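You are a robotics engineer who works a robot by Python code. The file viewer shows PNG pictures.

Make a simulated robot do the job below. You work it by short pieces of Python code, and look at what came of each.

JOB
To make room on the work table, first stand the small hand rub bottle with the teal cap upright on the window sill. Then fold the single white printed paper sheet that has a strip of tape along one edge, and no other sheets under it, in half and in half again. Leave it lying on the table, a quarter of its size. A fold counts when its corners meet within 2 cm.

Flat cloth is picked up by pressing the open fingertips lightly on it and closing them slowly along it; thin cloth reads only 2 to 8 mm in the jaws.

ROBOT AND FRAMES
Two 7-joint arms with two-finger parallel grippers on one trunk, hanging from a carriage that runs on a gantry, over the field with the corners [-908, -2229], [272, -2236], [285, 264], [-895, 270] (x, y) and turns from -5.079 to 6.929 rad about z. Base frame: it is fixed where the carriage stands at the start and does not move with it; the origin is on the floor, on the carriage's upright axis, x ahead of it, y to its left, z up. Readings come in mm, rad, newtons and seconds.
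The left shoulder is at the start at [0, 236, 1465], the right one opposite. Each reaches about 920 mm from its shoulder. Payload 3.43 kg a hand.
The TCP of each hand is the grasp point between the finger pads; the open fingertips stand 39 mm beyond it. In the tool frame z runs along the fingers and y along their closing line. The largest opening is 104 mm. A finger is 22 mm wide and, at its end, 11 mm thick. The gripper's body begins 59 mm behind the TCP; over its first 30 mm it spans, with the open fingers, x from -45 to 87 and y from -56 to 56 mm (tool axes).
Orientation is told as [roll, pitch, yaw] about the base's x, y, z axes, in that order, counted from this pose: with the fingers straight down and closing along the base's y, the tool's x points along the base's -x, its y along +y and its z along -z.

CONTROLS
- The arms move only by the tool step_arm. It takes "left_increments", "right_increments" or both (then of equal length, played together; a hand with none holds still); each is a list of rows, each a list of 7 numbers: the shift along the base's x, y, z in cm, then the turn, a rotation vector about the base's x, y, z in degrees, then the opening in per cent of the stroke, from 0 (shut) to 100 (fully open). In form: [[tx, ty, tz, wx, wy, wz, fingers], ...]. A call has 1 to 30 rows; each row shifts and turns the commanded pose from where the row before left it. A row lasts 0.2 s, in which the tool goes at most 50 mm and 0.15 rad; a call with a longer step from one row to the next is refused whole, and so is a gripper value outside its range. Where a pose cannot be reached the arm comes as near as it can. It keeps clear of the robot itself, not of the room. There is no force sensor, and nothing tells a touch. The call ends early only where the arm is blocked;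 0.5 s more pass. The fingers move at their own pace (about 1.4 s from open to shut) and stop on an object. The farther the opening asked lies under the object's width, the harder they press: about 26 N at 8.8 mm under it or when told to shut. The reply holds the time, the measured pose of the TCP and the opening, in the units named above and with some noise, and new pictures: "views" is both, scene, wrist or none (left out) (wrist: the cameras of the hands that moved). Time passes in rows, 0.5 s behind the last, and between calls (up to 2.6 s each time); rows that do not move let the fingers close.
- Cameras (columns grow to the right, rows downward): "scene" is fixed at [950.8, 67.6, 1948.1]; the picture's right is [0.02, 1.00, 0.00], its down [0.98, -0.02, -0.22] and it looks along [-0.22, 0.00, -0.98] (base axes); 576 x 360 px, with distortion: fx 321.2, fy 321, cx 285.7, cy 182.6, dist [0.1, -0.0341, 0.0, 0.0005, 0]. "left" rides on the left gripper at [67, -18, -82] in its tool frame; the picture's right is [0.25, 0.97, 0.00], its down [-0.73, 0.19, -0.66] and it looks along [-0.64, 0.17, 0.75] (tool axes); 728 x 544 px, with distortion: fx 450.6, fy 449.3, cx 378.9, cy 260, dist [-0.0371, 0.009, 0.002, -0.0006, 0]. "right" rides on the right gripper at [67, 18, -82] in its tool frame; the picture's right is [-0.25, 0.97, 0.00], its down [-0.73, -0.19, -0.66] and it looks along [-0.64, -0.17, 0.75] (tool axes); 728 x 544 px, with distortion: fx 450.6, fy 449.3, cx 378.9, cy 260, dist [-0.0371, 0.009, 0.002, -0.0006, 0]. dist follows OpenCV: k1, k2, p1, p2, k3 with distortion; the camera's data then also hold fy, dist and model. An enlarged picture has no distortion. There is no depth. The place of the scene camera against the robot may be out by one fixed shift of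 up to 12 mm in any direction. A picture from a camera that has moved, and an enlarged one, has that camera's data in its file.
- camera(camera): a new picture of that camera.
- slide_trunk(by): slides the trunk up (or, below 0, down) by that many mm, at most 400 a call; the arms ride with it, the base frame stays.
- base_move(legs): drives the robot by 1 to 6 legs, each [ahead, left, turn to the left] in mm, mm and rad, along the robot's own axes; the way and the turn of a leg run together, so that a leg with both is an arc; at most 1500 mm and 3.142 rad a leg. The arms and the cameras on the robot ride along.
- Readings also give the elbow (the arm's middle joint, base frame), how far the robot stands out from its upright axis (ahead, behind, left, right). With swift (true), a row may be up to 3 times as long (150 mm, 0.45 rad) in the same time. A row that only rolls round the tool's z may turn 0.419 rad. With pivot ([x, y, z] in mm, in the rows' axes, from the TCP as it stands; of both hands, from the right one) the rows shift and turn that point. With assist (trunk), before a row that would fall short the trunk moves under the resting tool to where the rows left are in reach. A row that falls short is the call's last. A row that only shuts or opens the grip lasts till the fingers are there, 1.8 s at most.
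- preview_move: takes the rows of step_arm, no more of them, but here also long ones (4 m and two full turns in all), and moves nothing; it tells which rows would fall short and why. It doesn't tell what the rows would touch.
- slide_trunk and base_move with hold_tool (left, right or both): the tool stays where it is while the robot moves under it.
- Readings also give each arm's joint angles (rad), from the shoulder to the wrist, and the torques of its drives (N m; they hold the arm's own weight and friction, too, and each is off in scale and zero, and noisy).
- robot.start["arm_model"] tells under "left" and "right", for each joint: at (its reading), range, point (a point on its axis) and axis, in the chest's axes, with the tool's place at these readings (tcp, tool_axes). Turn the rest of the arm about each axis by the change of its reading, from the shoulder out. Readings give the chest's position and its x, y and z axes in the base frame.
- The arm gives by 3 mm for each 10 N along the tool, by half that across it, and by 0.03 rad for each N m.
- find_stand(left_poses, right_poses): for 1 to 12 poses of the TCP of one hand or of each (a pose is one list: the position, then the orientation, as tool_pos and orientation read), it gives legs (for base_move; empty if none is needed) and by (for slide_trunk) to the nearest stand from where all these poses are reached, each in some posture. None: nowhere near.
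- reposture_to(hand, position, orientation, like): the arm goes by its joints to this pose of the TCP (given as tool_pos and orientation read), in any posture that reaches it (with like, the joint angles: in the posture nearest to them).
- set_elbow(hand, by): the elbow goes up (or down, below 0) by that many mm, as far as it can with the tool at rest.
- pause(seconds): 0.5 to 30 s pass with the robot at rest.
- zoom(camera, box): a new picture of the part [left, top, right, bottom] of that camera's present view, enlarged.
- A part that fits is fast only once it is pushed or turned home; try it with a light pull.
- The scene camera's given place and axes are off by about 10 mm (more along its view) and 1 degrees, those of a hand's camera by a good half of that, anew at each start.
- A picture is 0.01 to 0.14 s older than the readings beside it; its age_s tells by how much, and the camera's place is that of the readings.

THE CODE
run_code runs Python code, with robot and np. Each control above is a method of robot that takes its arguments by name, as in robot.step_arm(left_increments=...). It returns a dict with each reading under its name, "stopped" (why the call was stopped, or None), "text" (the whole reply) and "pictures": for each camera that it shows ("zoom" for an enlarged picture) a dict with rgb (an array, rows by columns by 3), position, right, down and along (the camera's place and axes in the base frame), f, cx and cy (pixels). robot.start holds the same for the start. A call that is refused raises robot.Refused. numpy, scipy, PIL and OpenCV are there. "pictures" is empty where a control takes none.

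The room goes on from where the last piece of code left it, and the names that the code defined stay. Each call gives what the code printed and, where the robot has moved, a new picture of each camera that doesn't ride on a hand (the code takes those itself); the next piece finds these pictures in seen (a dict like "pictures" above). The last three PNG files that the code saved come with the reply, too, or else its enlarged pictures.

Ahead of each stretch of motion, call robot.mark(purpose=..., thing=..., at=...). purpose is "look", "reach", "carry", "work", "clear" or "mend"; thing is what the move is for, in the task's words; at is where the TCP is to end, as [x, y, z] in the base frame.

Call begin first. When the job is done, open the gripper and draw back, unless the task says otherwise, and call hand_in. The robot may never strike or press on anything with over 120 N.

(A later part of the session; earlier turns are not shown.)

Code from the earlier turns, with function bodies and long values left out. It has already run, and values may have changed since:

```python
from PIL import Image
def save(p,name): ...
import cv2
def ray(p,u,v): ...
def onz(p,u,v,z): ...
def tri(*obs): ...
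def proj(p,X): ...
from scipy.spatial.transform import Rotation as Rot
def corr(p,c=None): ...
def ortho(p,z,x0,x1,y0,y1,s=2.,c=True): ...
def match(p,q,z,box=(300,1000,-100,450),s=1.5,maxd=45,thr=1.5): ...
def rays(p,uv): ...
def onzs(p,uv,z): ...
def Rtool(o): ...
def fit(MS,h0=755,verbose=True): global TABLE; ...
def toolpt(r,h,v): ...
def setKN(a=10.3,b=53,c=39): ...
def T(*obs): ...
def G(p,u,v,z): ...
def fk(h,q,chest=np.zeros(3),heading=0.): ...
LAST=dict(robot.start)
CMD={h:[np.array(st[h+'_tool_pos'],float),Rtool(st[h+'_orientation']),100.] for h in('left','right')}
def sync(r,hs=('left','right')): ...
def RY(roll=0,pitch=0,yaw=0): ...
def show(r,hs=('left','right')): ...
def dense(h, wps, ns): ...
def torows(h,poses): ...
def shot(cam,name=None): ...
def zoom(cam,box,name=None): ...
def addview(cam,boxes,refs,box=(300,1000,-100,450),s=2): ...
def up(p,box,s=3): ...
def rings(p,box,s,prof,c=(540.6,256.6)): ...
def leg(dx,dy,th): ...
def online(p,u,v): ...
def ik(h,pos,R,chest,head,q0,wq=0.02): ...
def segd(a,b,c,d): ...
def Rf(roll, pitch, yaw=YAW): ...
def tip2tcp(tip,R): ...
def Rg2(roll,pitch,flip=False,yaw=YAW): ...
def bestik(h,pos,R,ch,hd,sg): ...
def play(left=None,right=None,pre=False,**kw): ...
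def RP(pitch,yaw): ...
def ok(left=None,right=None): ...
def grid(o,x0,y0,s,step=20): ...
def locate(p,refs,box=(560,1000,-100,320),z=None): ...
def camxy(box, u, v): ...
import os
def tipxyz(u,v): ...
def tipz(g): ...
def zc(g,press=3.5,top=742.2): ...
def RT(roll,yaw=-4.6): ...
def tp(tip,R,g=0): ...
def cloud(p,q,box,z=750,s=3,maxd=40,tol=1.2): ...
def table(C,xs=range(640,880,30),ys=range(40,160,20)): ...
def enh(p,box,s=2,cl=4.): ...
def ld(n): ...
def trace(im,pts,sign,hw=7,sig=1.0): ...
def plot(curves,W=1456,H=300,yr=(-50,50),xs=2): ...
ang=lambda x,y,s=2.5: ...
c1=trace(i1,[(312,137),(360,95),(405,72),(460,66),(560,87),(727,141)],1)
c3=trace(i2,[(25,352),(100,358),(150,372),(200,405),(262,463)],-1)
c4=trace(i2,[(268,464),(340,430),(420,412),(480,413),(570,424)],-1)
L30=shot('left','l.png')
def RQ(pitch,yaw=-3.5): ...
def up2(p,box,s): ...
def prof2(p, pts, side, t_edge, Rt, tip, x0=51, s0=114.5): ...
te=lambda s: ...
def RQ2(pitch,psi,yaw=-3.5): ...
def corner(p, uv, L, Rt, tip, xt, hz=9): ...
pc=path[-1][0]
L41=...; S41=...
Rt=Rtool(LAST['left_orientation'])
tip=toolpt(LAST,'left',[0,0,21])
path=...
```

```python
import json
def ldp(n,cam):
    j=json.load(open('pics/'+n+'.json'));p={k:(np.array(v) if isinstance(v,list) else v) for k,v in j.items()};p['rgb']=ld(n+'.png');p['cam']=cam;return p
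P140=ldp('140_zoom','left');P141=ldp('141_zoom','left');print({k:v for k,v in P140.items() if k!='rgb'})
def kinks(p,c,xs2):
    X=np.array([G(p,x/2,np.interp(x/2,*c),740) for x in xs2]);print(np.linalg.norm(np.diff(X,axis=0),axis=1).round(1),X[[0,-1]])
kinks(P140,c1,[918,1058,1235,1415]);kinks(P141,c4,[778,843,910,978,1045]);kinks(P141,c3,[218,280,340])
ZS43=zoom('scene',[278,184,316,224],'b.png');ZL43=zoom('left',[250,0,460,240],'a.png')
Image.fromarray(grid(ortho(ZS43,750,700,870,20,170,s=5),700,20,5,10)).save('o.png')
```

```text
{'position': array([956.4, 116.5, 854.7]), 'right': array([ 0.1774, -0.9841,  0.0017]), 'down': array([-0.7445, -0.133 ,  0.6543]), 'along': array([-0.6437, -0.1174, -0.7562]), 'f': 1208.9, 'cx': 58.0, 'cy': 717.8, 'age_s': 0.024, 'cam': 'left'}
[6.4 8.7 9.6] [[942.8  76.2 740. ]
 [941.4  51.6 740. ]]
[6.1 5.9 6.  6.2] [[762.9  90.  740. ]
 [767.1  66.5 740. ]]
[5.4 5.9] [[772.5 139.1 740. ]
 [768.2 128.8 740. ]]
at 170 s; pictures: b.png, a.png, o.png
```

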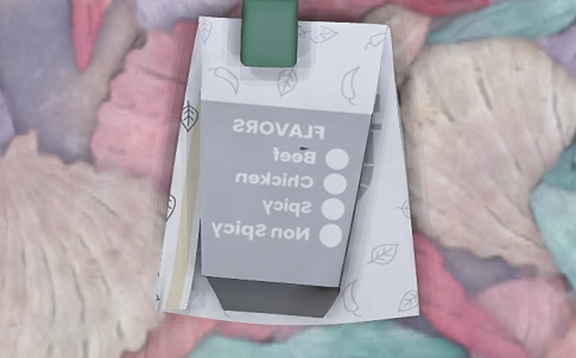

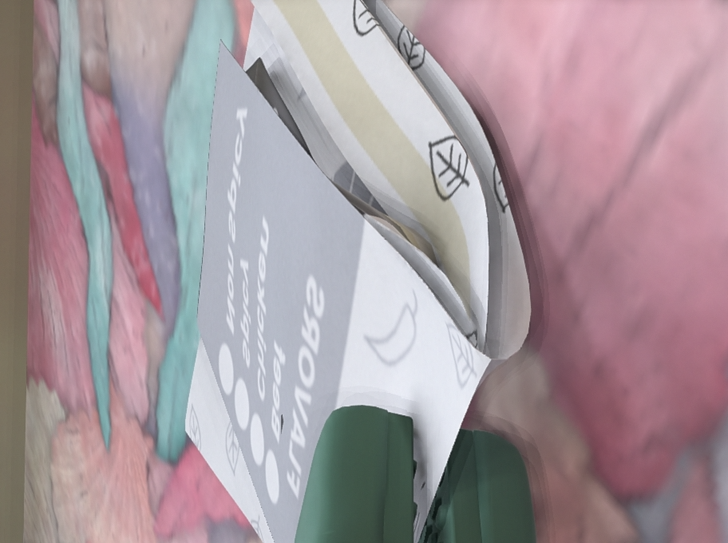

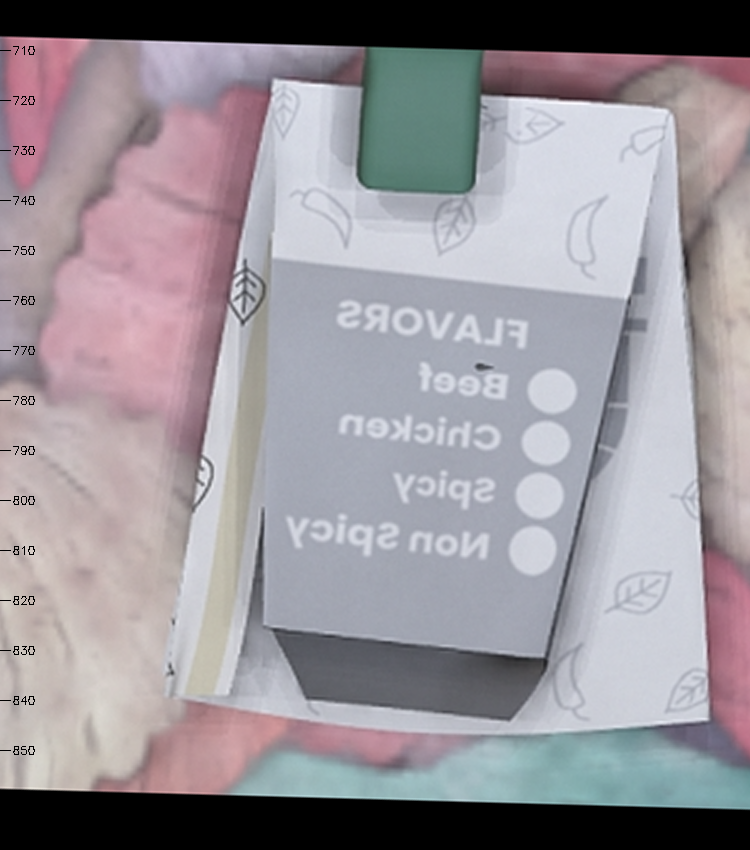

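```python
fs=[f for f in sorted(os.listdir('pics')) if f.endswith('zoom.png') and '196'<f<'235'];print(fs)
Image.fromarray(np.vstack([np.hstack([cv2.resize(ld(f),(200,150)) for f in (fs+fs[:7])[k:k+7]]) for k in (0,7)])).save('a.png')
```

```text
['197_zoom.png', '201_zoom.png', '202_zoom.png', '204_zoom.png', '205_zoom.png', '206_zoom.png', '209_zoom.png', '211_zoom.png', '216_zoom.png', '220_zoom.png', '227_zoom.png', '229_zoom.png', '230_zoom.png', '231_zoom.png', '232_zoom.png', '233_zoom.png']
at 170 s; pictures: a.png
```

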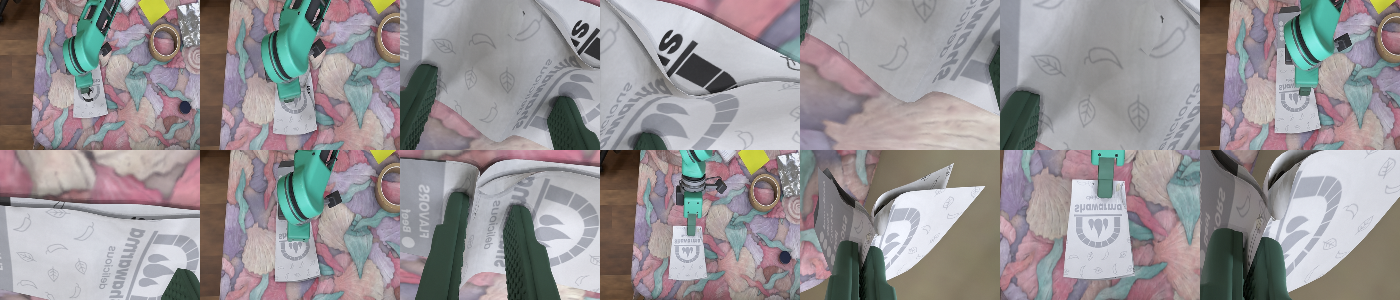

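```python
i3=ld('205_zoom.png');i4=ld('220_zoom.png')
def tracec(im,pts,hw=8):
    f=im.astype(float);g=(f[...,0]-f[...,2]);return trace(np.repeat(g[...,None],3,2),pts,1,hw,1.5)
c5=tracec(i3,[(25,122),(100,160),(180,218),(290,313),(360,365),(400,370),(445,350),(485,331),(540,340),(700,410)])
Image.fromarray(np.vstack([cv2.resize(i3[100:440],None,fx=2,fy=2,interpolation=cv2.INTER_CUBIC),plot([ang(*c5,s=4)])])).save('a.png')
Image.fromarray(up(L30,(220,70,560,360),3)).save('b.png')
Image.fromarray(grid(ortho(L30,760,700,820,40,150,s=7),700,40,7,10)).save('c.png')
```

```text
at 170 s; pictures: a.png, b.png, c.png
```

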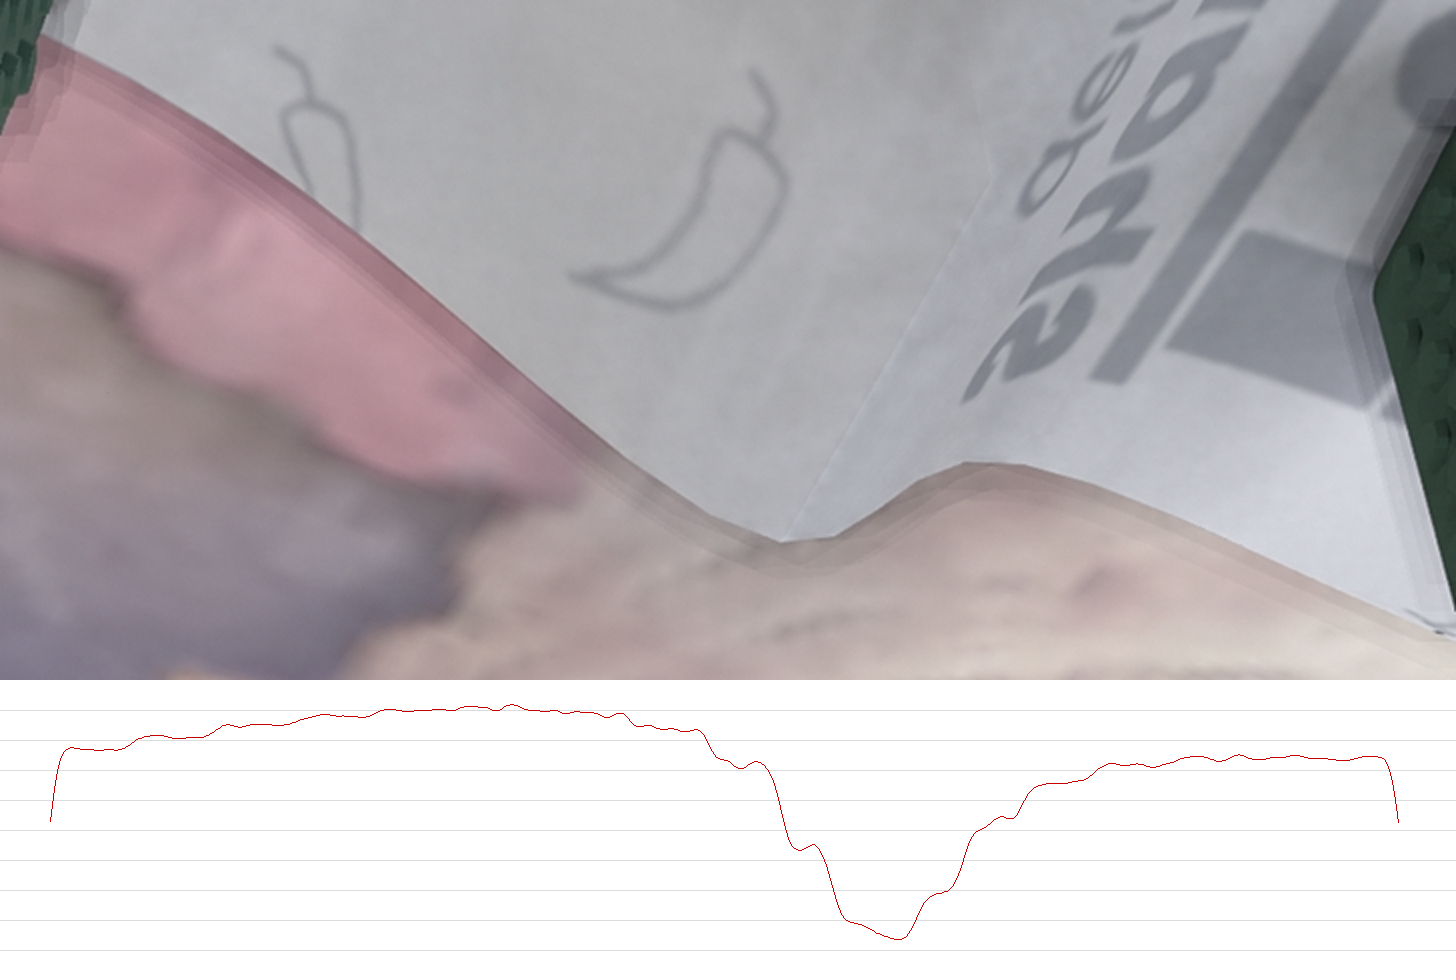

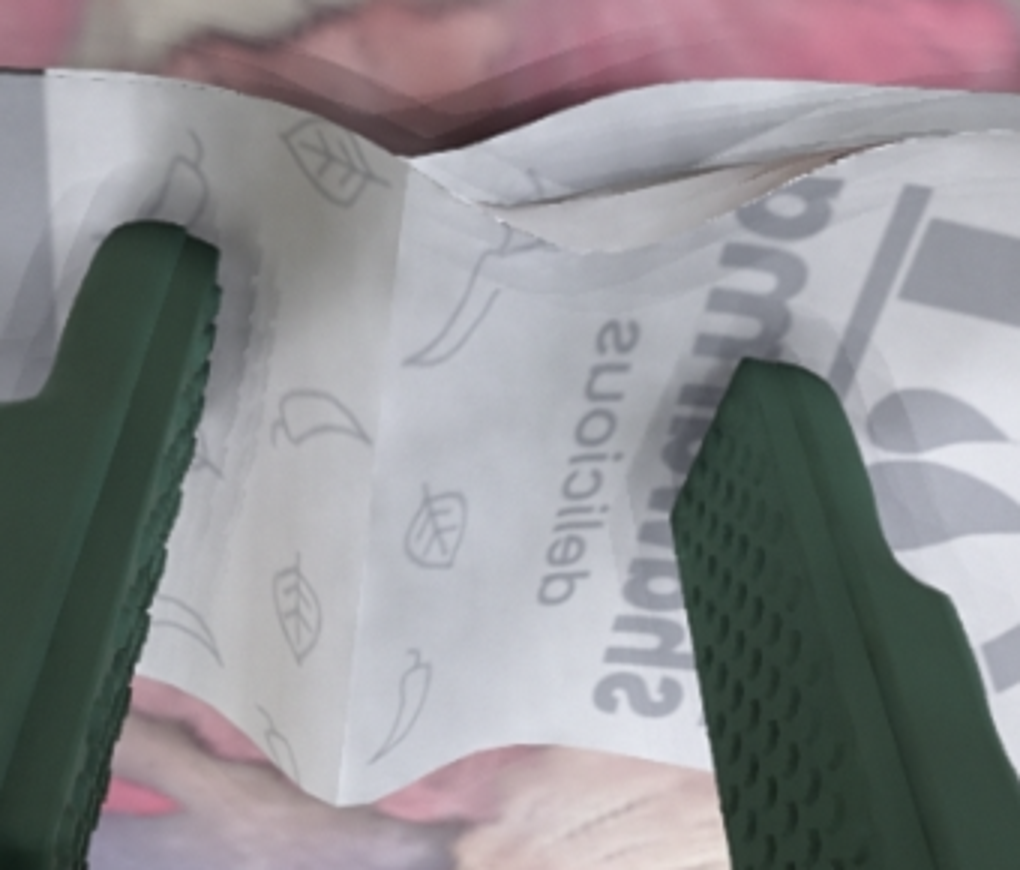

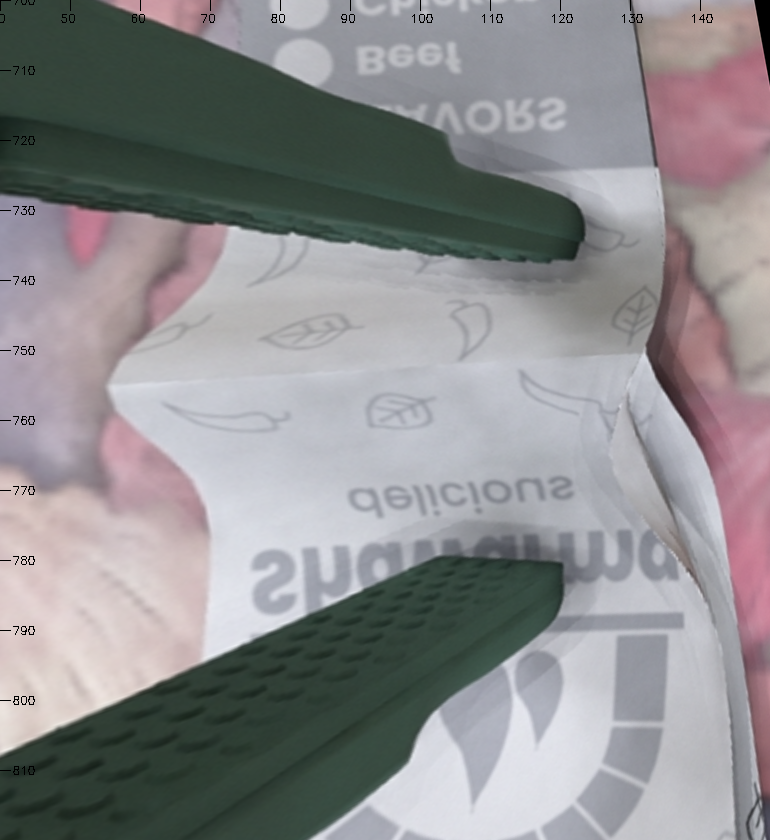

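```python
robot.mark(purpose='clear',thing='taped paper sheet',at=[672,100,815])
p0,R0_,_=CMD['left']
path=[(p0+[0,0,1],R0_,17),(p0+[0,0,2],R0_,17),(p0+[-1,0,2.5],R0_,17)]
sv=list(CMD['left']);CMD['left']=list(path[-1])
path+=dense('left',[tp([708,101,771],RQ2(54,-270),17),tp([688,100,782],RQ2(42,-270),17),tp([684,96,800],RQ2(30,-270),17)],[3,2,2]);CMD['left']=sv
if ok(left=path):
    r=play(left=path)
    L44=shot('left','l.png');S44=zoom('scene',[278,184,316,224],'b.png')
```

```text
every row is in reach
t 172.3 stopped None base [270.9, 75.1, -0.513] chest [268.4, 74.3, 1261.4]
left [670.9, 99.8, 821.4] [-29.9   0.2  86.6] w 17.4 elbow [292.3, 370.4, 1011.4] q [-0.26 -1.02  0.85  1.83  2.36  1.5  -1.25] tau [-0.52, 0.73, 9.85, 12.02, -0.26, -0.34, -0.22]
at 172 s; pictures: scene, l.png, b.png
```

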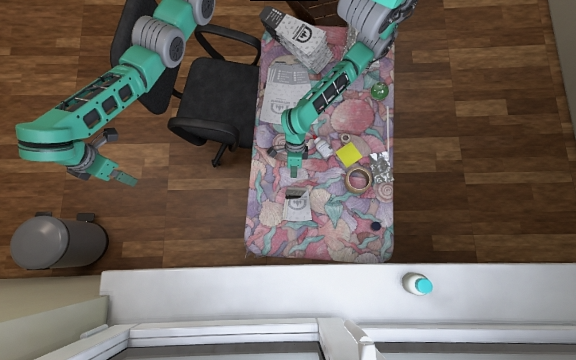

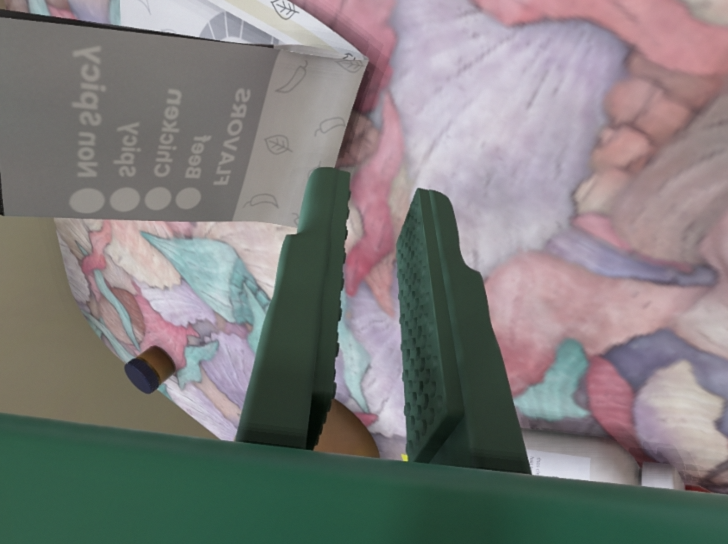

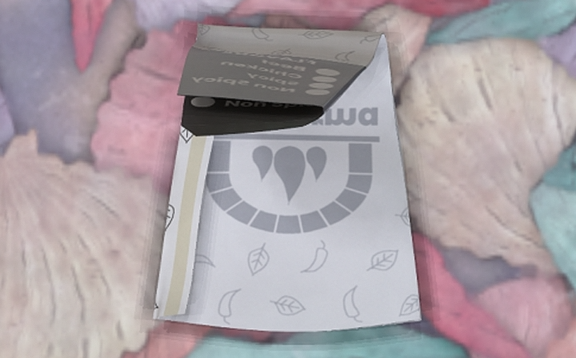

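```python
ZL44=zoom('left',[180,0,420,240],'a.png')
for n,a,b_ in (('ridge open end',(198,22),(367,57)),('boundary open',(190,47),(274,45)),('boundary fold',(367,66),(232,221)),('circle4',(315,91),(87,200)),('circle1',(327,72),(187,198)),('B',(177,95),(-8,14))):
    print(n,T((S44,*a),(L44,*b_)))
print(G(S44,384,33,750),G(S44,422,320,744),G(S44,155,318,744))
Image.fromarray(grid(ortho(S44,745,700,870,20,170,s=5),700,20,5,10)).save('o.png')
```

```text
ridge open end (array([718.8,  74.2, 752. ]), [0.1, 0.1])
boundary open (array([735.4,  70.8, 784. ]), [0.5, 0.5])
boundary fold (array([746.4, 142.3, 790.4]), [0.4, 0.4])
circle4 (array([764. , 119.1, 836.1]), [0.9, 0.9])
circle1 (array([751.5, 125.3, 807.9]), [0.7, 0.7])
B (array([766.2,  65.2, 846.3]), [0.5, 0.5])
[725.3 152.3 750. ] [845.7 163.4 744. ] [841.8  52.9 744. ]
at 172 s; pictures: a.png, o.png
```

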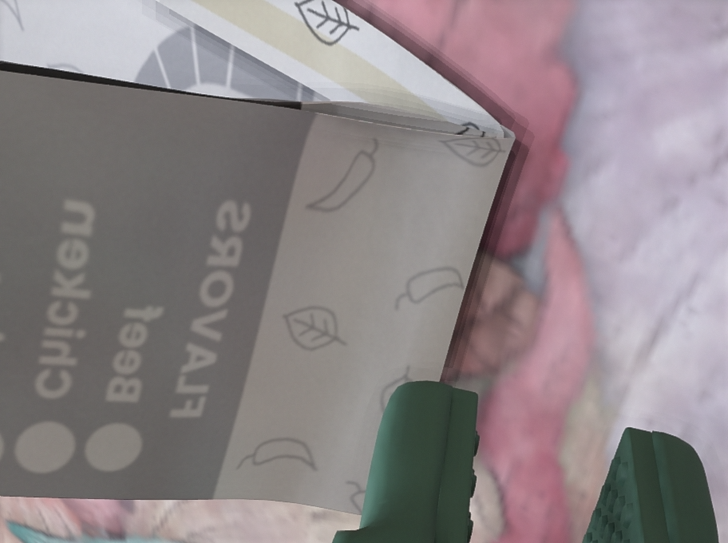

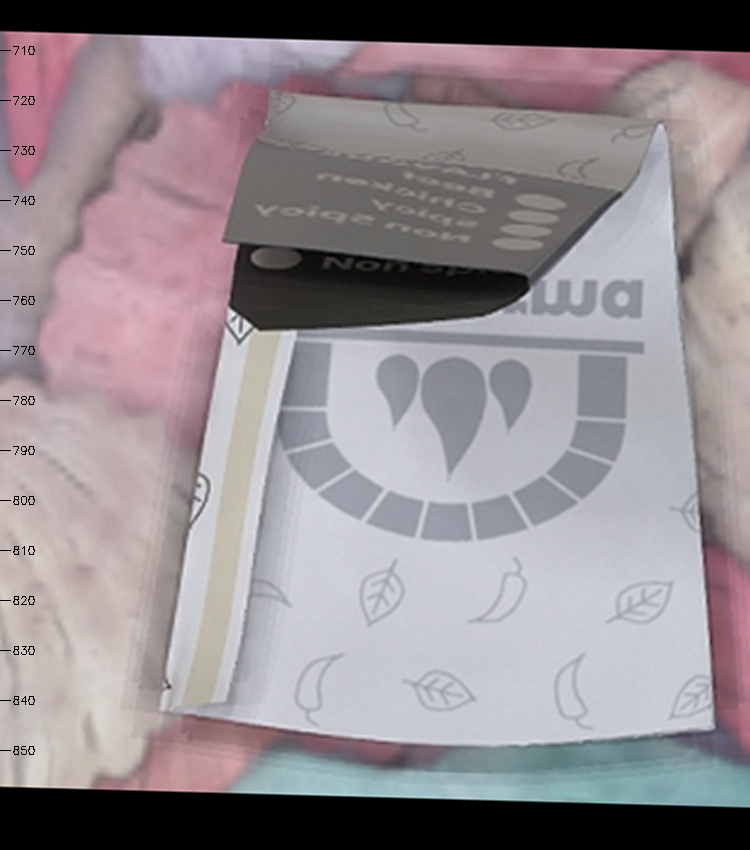

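```python
def arc(th,y,L=70,x0=724,z0=747,g=48,pit=3,yaw=-4.7,psi=-270):
    c=x0+L*np.cos(np.radians(th))-36
    return tp([c,y-0.083*(c-x0),z0+L*np.sin(np.radians(th))],RQ2(pit,psi,yaw),g)
robot.mark(purpose='work',thing='taped paper sheet',at=[758,138,768])
path=dense('left',[tp([700,128,815],RQ2(12,-270,-4.7),40),arc(66,139),arc(45,139),arc(25,139),arc(10,139),arc(0,139)],[3,2,2,2,2,2])
if ok(left=path):
    r=play(left=path)
    L45=shot('left','l.png');S45=zoom('scene',[270,176,324,230],'b.png')
```

```text
every row is in reach
t 175.2 stopped None base [270.9, 75.1, -0.513] chest [269.9, 75.5, 1259.4]
left [755.0, 139.2, 776.2] [-2.7 -0.2 85.5] w 50.2 elbow [391.4, 276.4, 991.5] q [ 0.14 -0.58  0.98  1.27  2.47  1.99 -1.93] tau [-0.19, 6.35, 13.79, 11.81, 0.13, -0.12, -0.16]
at 175 s; pictures: scene, l.png, b.png
```

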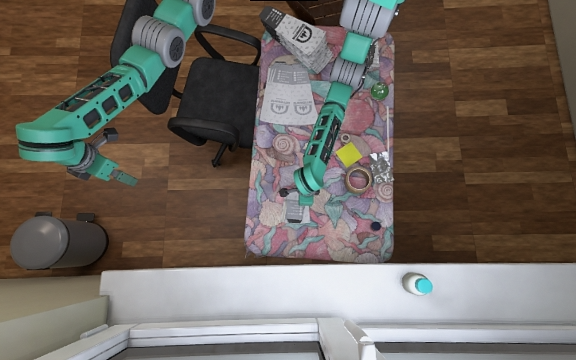

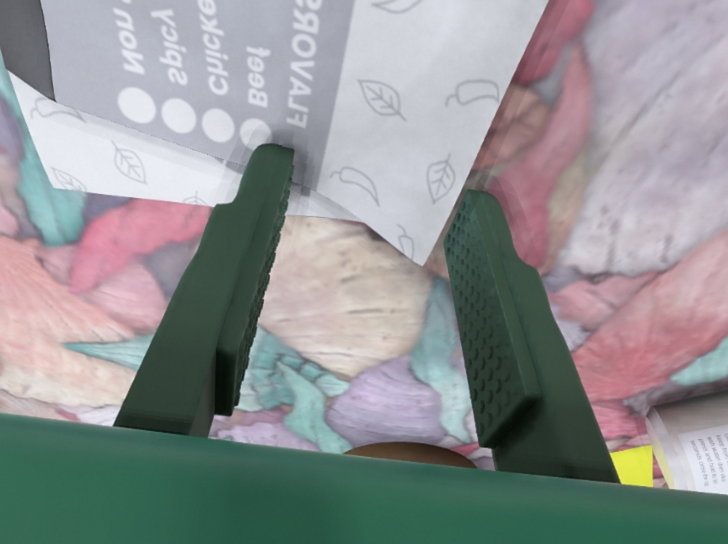

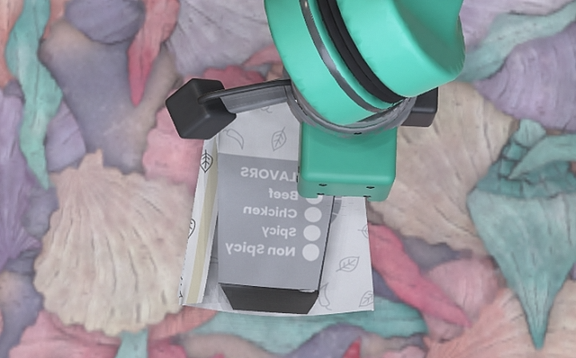

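```python
for z in (745,750,755,760,765): print(z,G(L45,421,266,z),G(L45,545,2,z))
print('N',G(L45,54,189,743),G(S45,373,310,743),'C',G(S45,183,306,743),'B',G(S45,219,284,750),'ridge open',G(S45,211,104,760))
for sy in (-1,1): print(toolpt(LAST,'left',[0,sy*25,29.4]).round(1),toolpt(LAST,'left',[0,sy*36,29.4]).round(1))
```

```text
745 [734.2 162.2 745. ] [725.5  78.5 745. ]
750 [735.4 158.  750. ] [727.1  77.8 750. ]
755 [736.6 153.7 755. ] [728.7  77.2 755. ]
760 [737.8 149.4 760. ] [730.3  76.5 760. ]
765 [739.  145.2 765. ] [731.8  75.9 765. ]
N [855.1 156.3 743. ] [856.6 155.  743. ] C [851.4  48.8 743. ] B [840.3  69.3 750. ] ridge open [740.1  67.6 760. ]
[781.3 137.2 748. ] [792.2 136.4 748.5]
[731.5 141.1 745.7] [720.5 142.  745.1]
at 175 s; pictures: none, as the robot has not moved
```

```python
RA=RQ2(3,-270,-4.7)
robot.mark(purpose='work',thing='taped paper sheet',at=[764,138,765])
path=dense('left',[tp([756,136.2,766],RA,48),tp([762.5,136.2,767],RA,36),tp([763,136.2,766],RA,36),tp([765,136,750],RA,36),tp([765,136,736],RA,36)],[2,2,1,2,3])
r=play(left=path)
L46=shot('left','l.png');S46=zoom('scene',[270,176,324,230],'b.png')
```

```text
t 177.7 stopped None base [270.9, 75.1, -0.513] chest [270.1, 75.8, 1263.5]
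left [764.0, 139.2, 769.4] [-2.8  0.1 85.4] w 36.5 elbow [399.6, 274.6, 992.8] q [ 0.15 -0.54  0.96  1.23  2.49  1.95 -1.92] tau [-0.06, 3.35, 7.6, 5.56, -0.15, -0.6, -0.27]
at 178 s; pictures: scene, l.png, b.png
```

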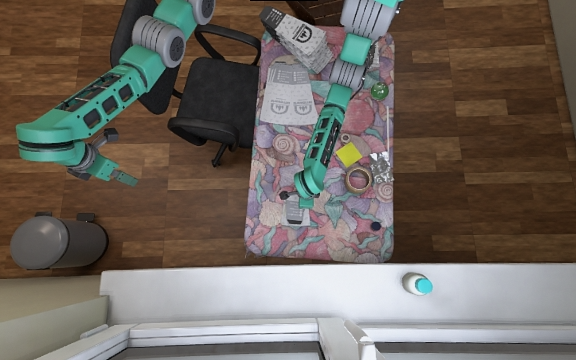

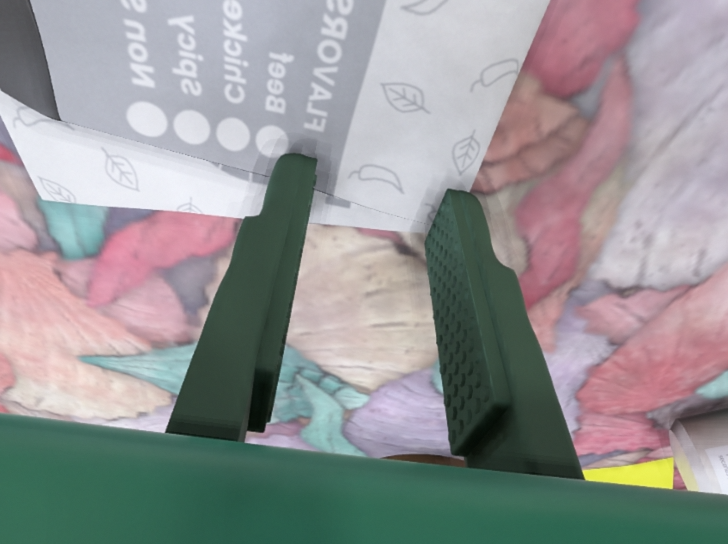

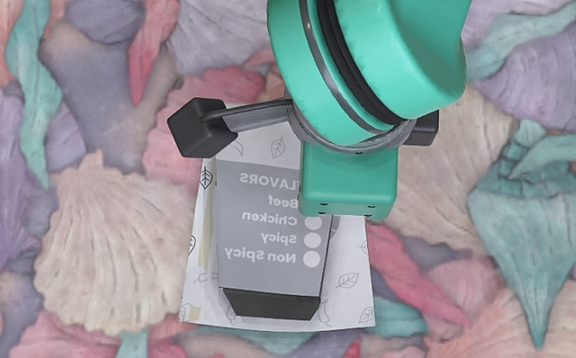

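```python
Image.fromarray(grid(ortho(L46,742,700,880,50,180,s=5),700,50,5,10)).save('o.png')
a=zoom('left',[400,140,520,250],'a.png')
for sy in (-1,1): print(toolpt(LAST,'left',[0,sy*18.2,27]).round(1),toolpt(LAST,'left',[0,sy*29,27]).round(1))
```

```text
[783.4 137.6 743.3] [794.2 136.7 743.9]
[747.2 140.5 741.5] [736.4 141.3 741. ]
at 178 s; pictures: o.png, a.png
```

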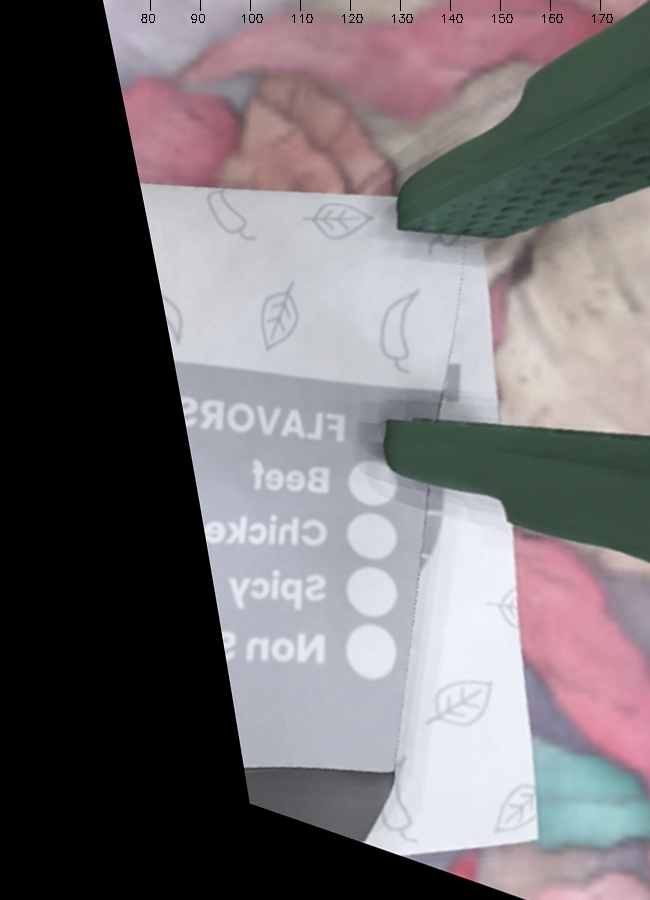

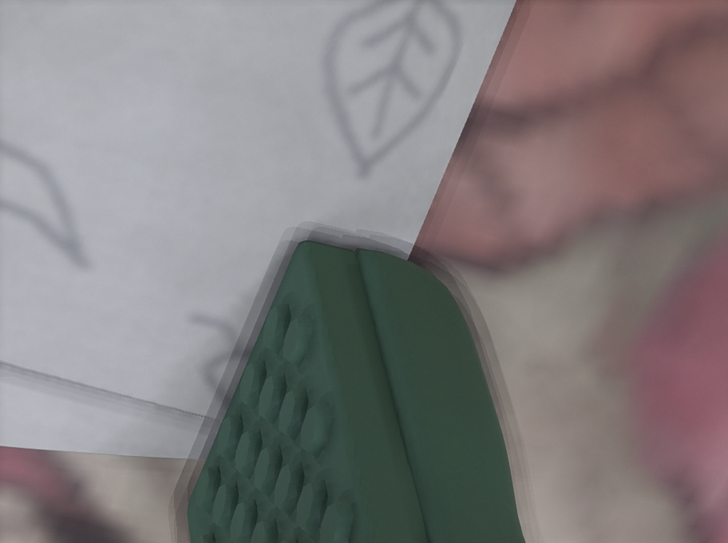

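```python
robot.mark(purpose='work',thing='taped paper sheet',at=[762,112,800])
path=dense('left',[tp([765,136,750],RA,36),tp([762,134,775],RA,36),tp([760,118,785],RA,36)],[2,2,2])
r=play(left=path)
L47=shot('left','l.png');S47=zoom('scene',[270,176,324,230],'b.png')
```

```text
t 179.3 stopped None base [270.9, 75.1, -0.513] chest [269.8, 75.3, 1263.3]
left [756.7, 120.7, 811.0] [-2.9 -0.1 85.5] w 37.0 elbow [399.6, 271.9, 998.1] q [ 0.09 -0.58  1.04  1.28  2.41  2.09 -1.94] tau [-0.51, 7.24, 14.03, 11.78, 0.1, 0.04, -0.24]
at 179 s; pictures: scene, l.png, b.png
```

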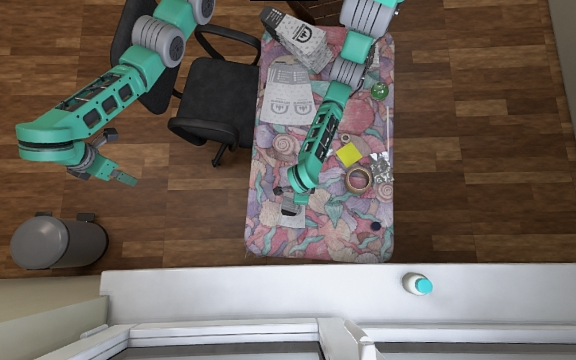

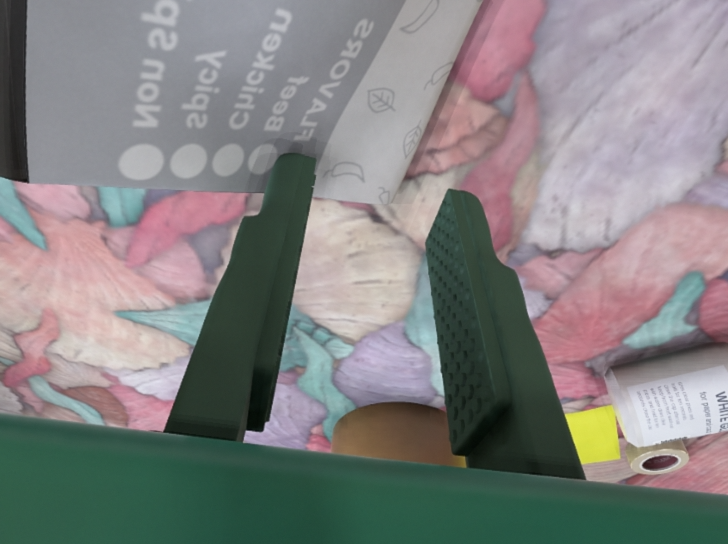

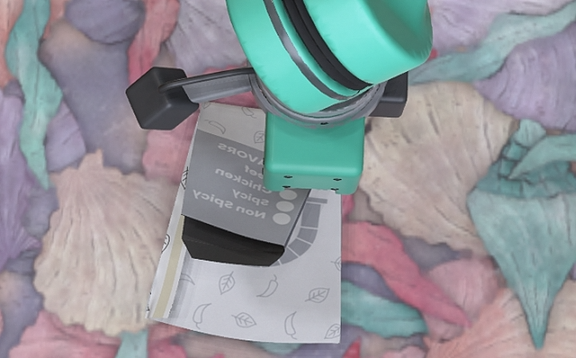

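```python
robot.mark(purpose='mend',thing='taped paper sheet',at=[735,112,845])
path=dense('left',[tp([752,118,803],RA,36),tp([735,114,818],RA,36)],[2,2])
r=play(left=path)
L48=shot('left','l.png');S48=zoom('scene',[270,176,324,230],'b.png')
```

```text
t 180.7 stopped None base [270.9, 75.1, -0.513] chest [269.8, 75.4, 1263.3]
left [733.6, 115.6, 845.4] [-2.9 -0.1 85.3] w 37.0 elbow [386.3, 283.0, 1006.2] q [ 0.06 -0.68  1.12  1.38  2.35  2.19 -1.97] tau [-0.18, 6.77, 14.72, 11.58, -0.07, 0.12, -0.21]
at 181 s; pictures: scene, l.png, b.png
```

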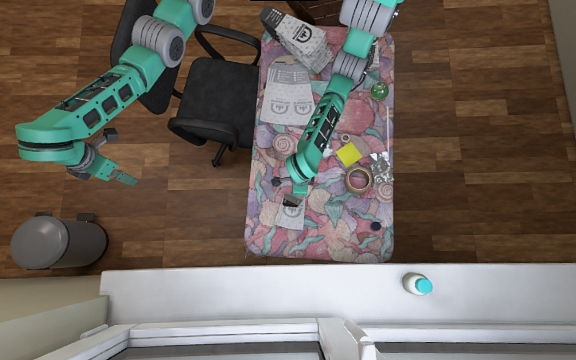

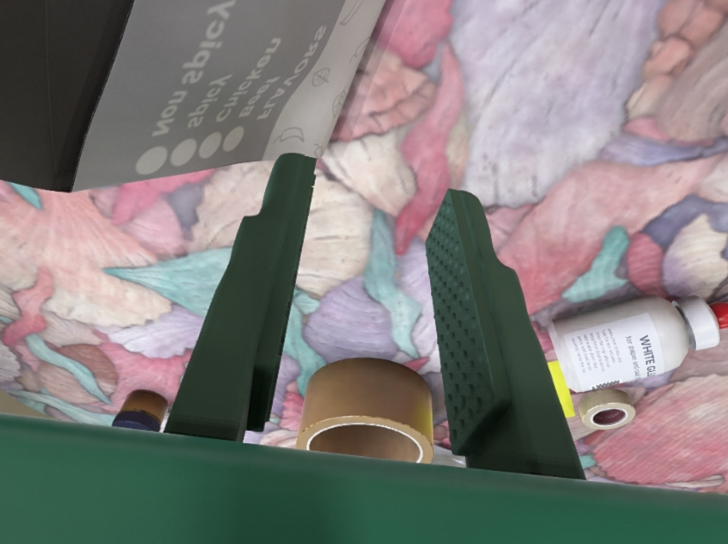

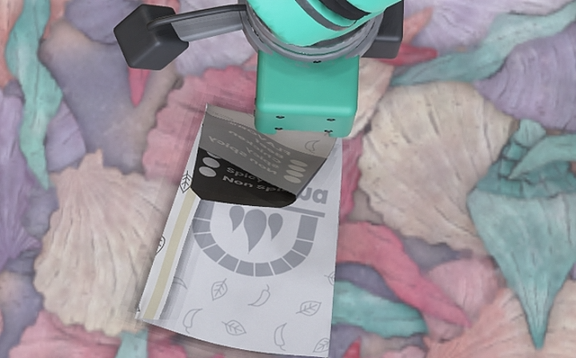

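```python
ZS48=zoom('scene',[278,188,314,216],'b.png');ZL48=zoom('left',[40,0,400,270],'a.png')
for n,a,b_ in (('M',(307,184),(72,192)),('circle4',(303,174),(152,161)),('circle1',(298,155),(233,140))):
    print(n,T((S48,*a),(L48,*b_)))
print('ridge open',G(S48,207,105,750),'N',G(S48,329,356,743),'C',G(S48,137,318,743),'ridge fold end',G(S48,340,139,748))
print('ridge in left view',G(L48,325,155,748),G(L48,384,2,748))
for z in (830,845,860): print('B',G(S48,200,148,z),'A',G(S48,191,190,z))
```

```text
M (array([802.3, 112.6, 844.3]), [4.6, 4.6])
circle4 (array([793.1, 112.7, 823.5]), [3.3, 3.3])
circle1 (array([778.3, 112.7, 801.6]), [1.6, 1.6])
ridge open [738.7  65.3 750. ] N [881.4 129.4 743. ] C [857.3  22.9 743. ] ridge fold end [760.  140.1 748. ]
ridge in left view [754.8 140.6 748. ] [739.8  75.  748. ]
B [776.5  61.1 830. ] A [798.7  55.8 830. ]
B [779.   61.2 845. ] A [800.9  55.9 845. ]
B [781.4  61.2 860. ] A [803.   56.1 860. ]
at 181 s; pictures: b.png, a.png
```

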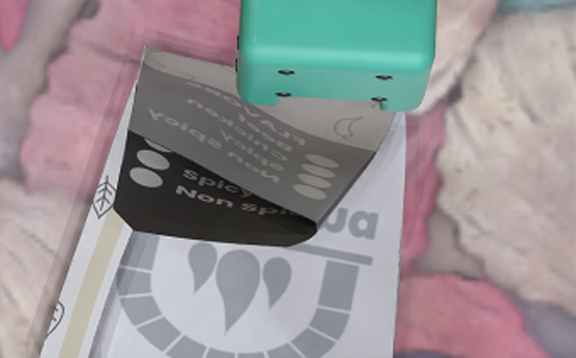

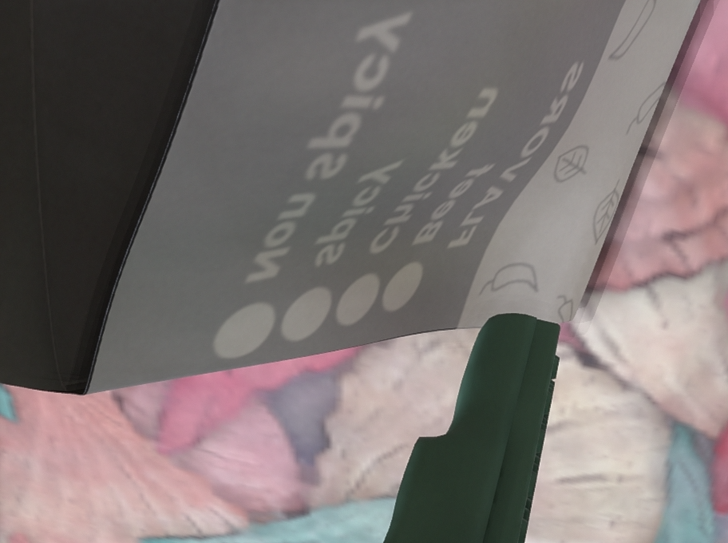

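```python
def RS(roll,pitch=0,yaw=-13,psi=-270): return Rot.from_euler('z',yaw,degrees=True).as_matrix()@Rot.from_euler('x',roll,degrees=True).as_matrix()@Rot.from_euler('y',-pitch,degrees=True).as_matrix()@RY(yaw=psi)
robot.mark(purpose='look',thing='taped paper sheet',at=[735,0,805])
path=dense('left',[tp([718,60,812],RS(12),36),tp([728,22,792],RS(24),60),tp([738,18,772],RS(34),95)],[3,2,3])
if ok(left=path):
    r=play(left=path)
    L49=shot('left','l.png');S49=zoom('scene',[270,176,324,230],'b.png')
    uv=proj(corr(L49),[748,65,765])[0];print(uv)
    ZL49=zoom('left',[uv[0]-130,uv[1]-90,uv[0]+90,uv[1]+75],'a.png')
```

```text
every row is in reach
t 182.8 stopped None base [270.9, 75.1, -0.513] chest [269.8, 75.4, 1263.3]
left [733.3, -1.3, 802.8] [  0.2 -34.1  77.6] w 98.3 elbow [472.9, 171.1, 1027.8] q [-0.38 -0.08  1.    0.62  1.73  2.44 -1.9 ] tau [-0.37, 13.22, 15.49, 11.34, -0.37, -0.17, -0.19]
[346.86497153 209.46862986]
at 183 s; pictures: scene, l.png, b.png, a.png
```

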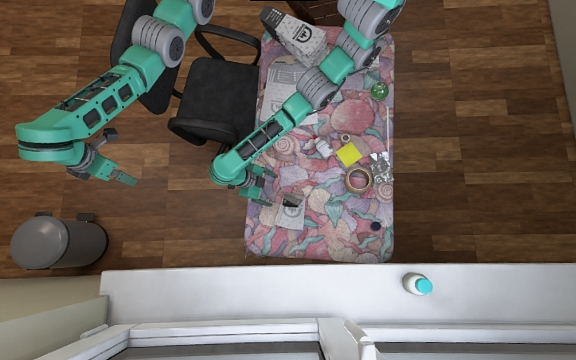

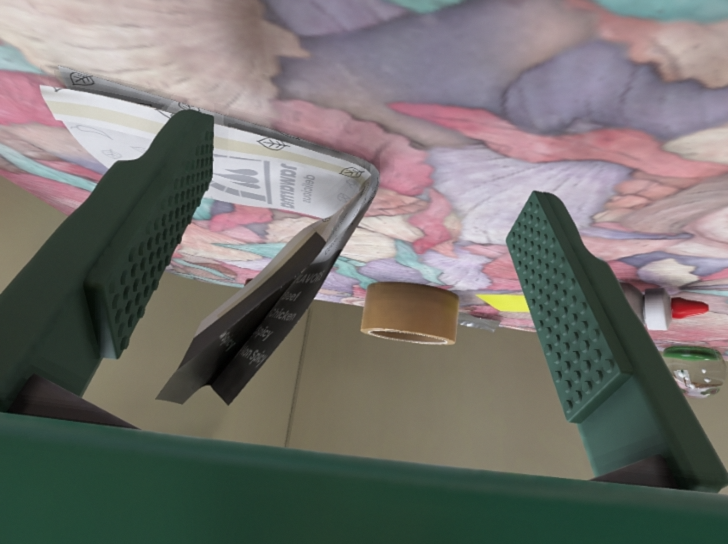

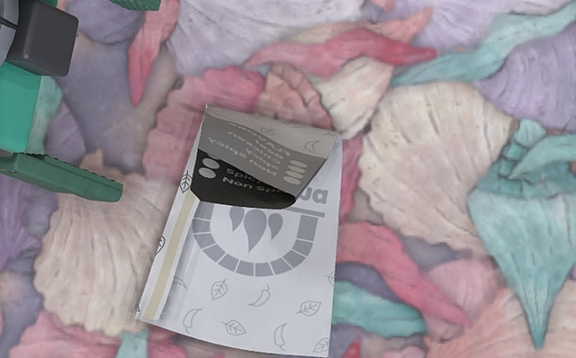

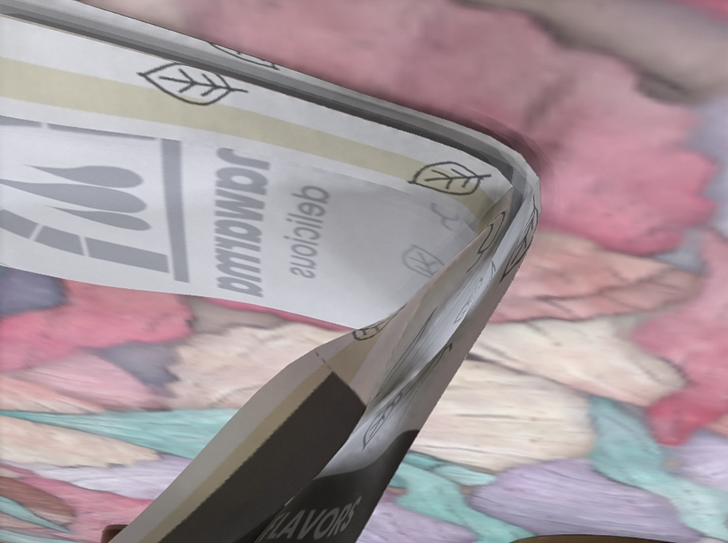

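```python
import inspect
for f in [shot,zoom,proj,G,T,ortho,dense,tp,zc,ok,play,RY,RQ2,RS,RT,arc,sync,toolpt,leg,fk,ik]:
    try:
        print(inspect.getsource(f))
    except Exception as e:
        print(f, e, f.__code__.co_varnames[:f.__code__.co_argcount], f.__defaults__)
print(CMD)
L50=shot('left','L50')
Z50=zoom('scene',[270,176,324,230],'Z50')
S50=shot('scene','S50')
```

```text
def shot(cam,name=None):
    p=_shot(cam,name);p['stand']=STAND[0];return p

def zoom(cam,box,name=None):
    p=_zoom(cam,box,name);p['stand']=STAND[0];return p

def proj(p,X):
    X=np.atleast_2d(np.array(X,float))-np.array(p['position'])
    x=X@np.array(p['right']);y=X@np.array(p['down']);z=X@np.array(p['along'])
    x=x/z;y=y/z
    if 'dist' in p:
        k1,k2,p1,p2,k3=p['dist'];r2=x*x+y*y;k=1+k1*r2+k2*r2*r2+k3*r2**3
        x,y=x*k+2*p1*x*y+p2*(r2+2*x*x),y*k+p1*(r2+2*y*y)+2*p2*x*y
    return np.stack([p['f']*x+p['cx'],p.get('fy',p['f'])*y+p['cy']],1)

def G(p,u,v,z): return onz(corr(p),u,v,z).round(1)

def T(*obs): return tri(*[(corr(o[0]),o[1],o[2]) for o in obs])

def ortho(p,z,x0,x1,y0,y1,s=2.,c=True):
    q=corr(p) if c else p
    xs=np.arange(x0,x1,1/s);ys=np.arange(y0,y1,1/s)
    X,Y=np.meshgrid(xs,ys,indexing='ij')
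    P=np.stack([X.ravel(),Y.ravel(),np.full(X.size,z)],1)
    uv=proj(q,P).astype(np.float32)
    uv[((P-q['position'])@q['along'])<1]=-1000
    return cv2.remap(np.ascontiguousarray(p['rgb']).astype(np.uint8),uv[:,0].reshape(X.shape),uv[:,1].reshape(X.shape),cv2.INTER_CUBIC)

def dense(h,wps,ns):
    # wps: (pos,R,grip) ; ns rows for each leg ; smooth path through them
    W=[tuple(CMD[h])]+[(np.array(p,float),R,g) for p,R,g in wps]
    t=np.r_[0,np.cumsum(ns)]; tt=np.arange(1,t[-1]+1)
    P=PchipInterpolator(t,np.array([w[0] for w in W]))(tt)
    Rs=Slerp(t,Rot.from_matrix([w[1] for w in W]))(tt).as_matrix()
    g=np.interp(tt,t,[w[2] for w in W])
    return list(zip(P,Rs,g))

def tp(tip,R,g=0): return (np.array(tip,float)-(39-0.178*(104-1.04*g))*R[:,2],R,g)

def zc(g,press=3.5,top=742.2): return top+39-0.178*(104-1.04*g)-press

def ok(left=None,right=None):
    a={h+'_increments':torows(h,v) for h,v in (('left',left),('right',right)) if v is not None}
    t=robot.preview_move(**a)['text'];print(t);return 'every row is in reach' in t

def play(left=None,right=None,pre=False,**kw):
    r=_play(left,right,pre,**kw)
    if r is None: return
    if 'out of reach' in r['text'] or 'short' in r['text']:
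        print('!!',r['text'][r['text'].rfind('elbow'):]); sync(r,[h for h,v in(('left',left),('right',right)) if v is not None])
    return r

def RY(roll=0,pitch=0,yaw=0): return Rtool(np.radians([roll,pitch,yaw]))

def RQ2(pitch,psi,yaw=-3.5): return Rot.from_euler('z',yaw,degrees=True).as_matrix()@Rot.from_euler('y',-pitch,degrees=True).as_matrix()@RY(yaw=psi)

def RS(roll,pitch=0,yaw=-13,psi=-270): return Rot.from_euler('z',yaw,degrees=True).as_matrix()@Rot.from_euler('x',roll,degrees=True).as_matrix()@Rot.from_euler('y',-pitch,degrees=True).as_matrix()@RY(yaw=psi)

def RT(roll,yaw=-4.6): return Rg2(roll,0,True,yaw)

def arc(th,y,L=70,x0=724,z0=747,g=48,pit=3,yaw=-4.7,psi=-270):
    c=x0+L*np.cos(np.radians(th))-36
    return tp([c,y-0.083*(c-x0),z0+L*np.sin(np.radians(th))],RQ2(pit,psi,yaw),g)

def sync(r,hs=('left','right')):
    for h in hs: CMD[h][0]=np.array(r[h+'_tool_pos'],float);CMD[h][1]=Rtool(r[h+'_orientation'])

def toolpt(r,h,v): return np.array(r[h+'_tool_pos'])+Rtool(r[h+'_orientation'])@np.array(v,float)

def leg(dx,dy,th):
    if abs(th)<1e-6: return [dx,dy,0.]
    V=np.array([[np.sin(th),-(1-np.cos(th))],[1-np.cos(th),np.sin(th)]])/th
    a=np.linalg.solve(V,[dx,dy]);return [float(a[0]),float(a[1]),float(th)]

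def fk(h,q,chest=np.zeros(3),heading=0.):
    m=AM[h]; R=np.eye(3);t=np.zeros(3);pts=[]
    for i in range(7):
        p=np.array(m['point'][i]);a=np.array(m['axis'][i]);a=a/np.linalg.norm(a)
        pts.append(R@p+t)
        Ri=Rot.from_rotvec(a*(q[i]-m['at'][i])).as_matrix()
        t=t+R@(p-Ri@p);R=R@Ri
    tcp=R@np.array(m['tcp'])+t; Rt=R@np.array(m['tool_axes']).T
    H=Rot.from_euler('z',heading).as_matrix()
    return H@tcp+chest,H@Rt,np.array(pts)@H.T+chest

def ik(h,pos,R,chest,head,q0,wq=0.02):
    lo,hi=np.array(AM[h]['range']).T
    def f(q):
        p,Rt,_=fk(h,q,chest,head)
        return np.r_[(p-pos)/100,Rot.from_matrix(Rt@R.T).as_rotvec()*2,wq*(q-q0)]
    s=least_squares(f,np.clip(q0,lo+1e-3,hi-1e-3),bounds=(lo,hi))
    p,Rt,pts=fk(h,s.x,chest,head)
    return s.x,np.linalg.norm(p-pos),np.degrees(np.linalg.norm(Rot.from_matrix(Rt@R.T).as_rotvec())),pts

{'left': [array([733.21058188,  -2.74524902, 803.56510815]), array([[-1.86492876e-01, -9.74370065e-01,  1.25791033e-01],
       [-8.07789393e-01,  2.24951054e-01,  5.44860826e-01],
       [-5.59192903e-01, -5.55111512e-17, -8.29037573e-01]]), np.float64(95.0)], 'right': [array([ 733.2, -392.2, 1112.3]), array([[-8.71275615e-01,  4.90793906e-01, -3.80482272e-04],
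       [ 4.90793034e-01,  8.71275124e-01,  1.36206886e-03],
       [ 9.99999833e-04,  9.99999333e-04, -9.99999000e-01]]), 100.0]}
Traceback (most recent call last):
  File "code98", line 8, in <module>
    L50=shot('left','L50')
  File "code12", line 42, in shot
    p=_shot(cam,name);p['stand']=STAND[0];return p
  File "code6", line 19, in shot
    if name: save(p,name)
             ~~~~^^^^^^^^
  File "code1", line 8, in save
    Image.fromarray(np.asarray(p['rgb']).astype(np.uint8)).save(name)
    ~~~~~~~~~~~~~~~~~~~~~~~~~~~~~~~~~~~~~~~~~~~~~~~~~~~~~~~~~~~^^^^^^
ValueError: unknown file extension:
at 183 s; pictures: none, as the robot has not moved
```

```python
L50=shot('left','L50.png')
Z50=zoom('scene',[270,176,324,230],'Z50.png')
S50=shot('scene','S50.png')
```

```text
at 183 s; pictures: L50.png, Z50.png, S50.png
```

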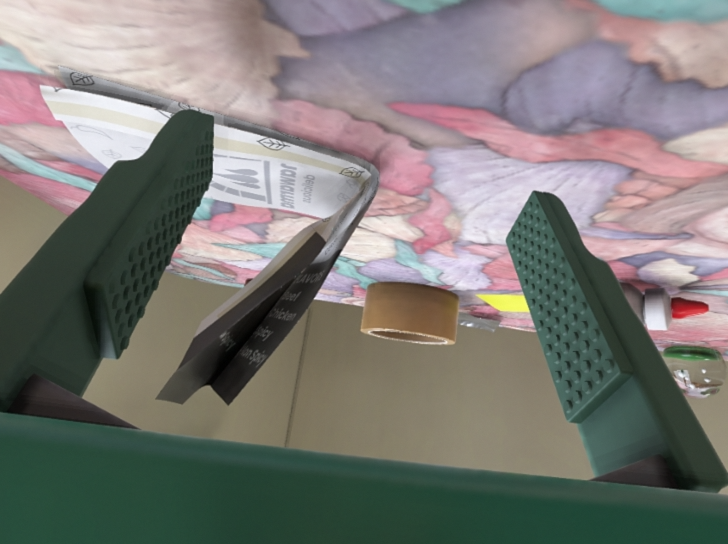

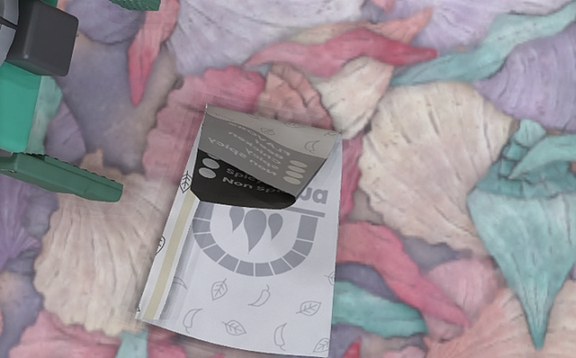

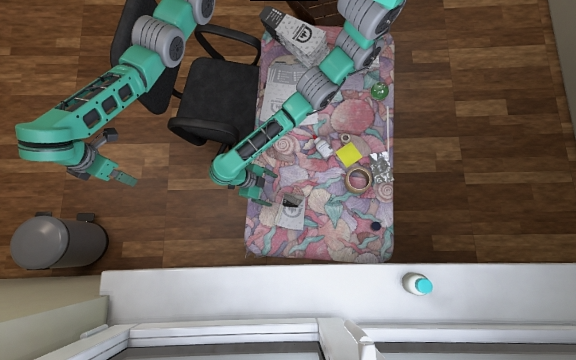

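```python
ZL50=zoom('left',[300,130,420,250],'ZL50.png')
ZL50b=zoom('left',[130,130,430,420],'ZL50b.png')
im=Image.open('ZL50.png');print(im.size)
im.rotate(180).resize((im.size[0]*2,im.size[1]*2),Image.LANCZOS).save('a.png')
im=Image.open('ZL50b.png');im.rotate(180).resize((im.size[0]*2,im.size[1]*2),Image.LANCZOS).save('b.png')
ZL50c=zoom('left',[20,40,400,240],'ZL50c.png')
im=Image.open('ZL50c.png');im.rotate(180).resize((im.size[0]*2,im.size[1]*2),Image.LANCZOS).save('c.png')
Image.open('a.png').save('a.png');Image.open('b.png').save('b.png');Image.open('c.png').save('c.png')
```

```text
(728, 543)
at 183 s; pictures: a.png, b.png, c.png
```

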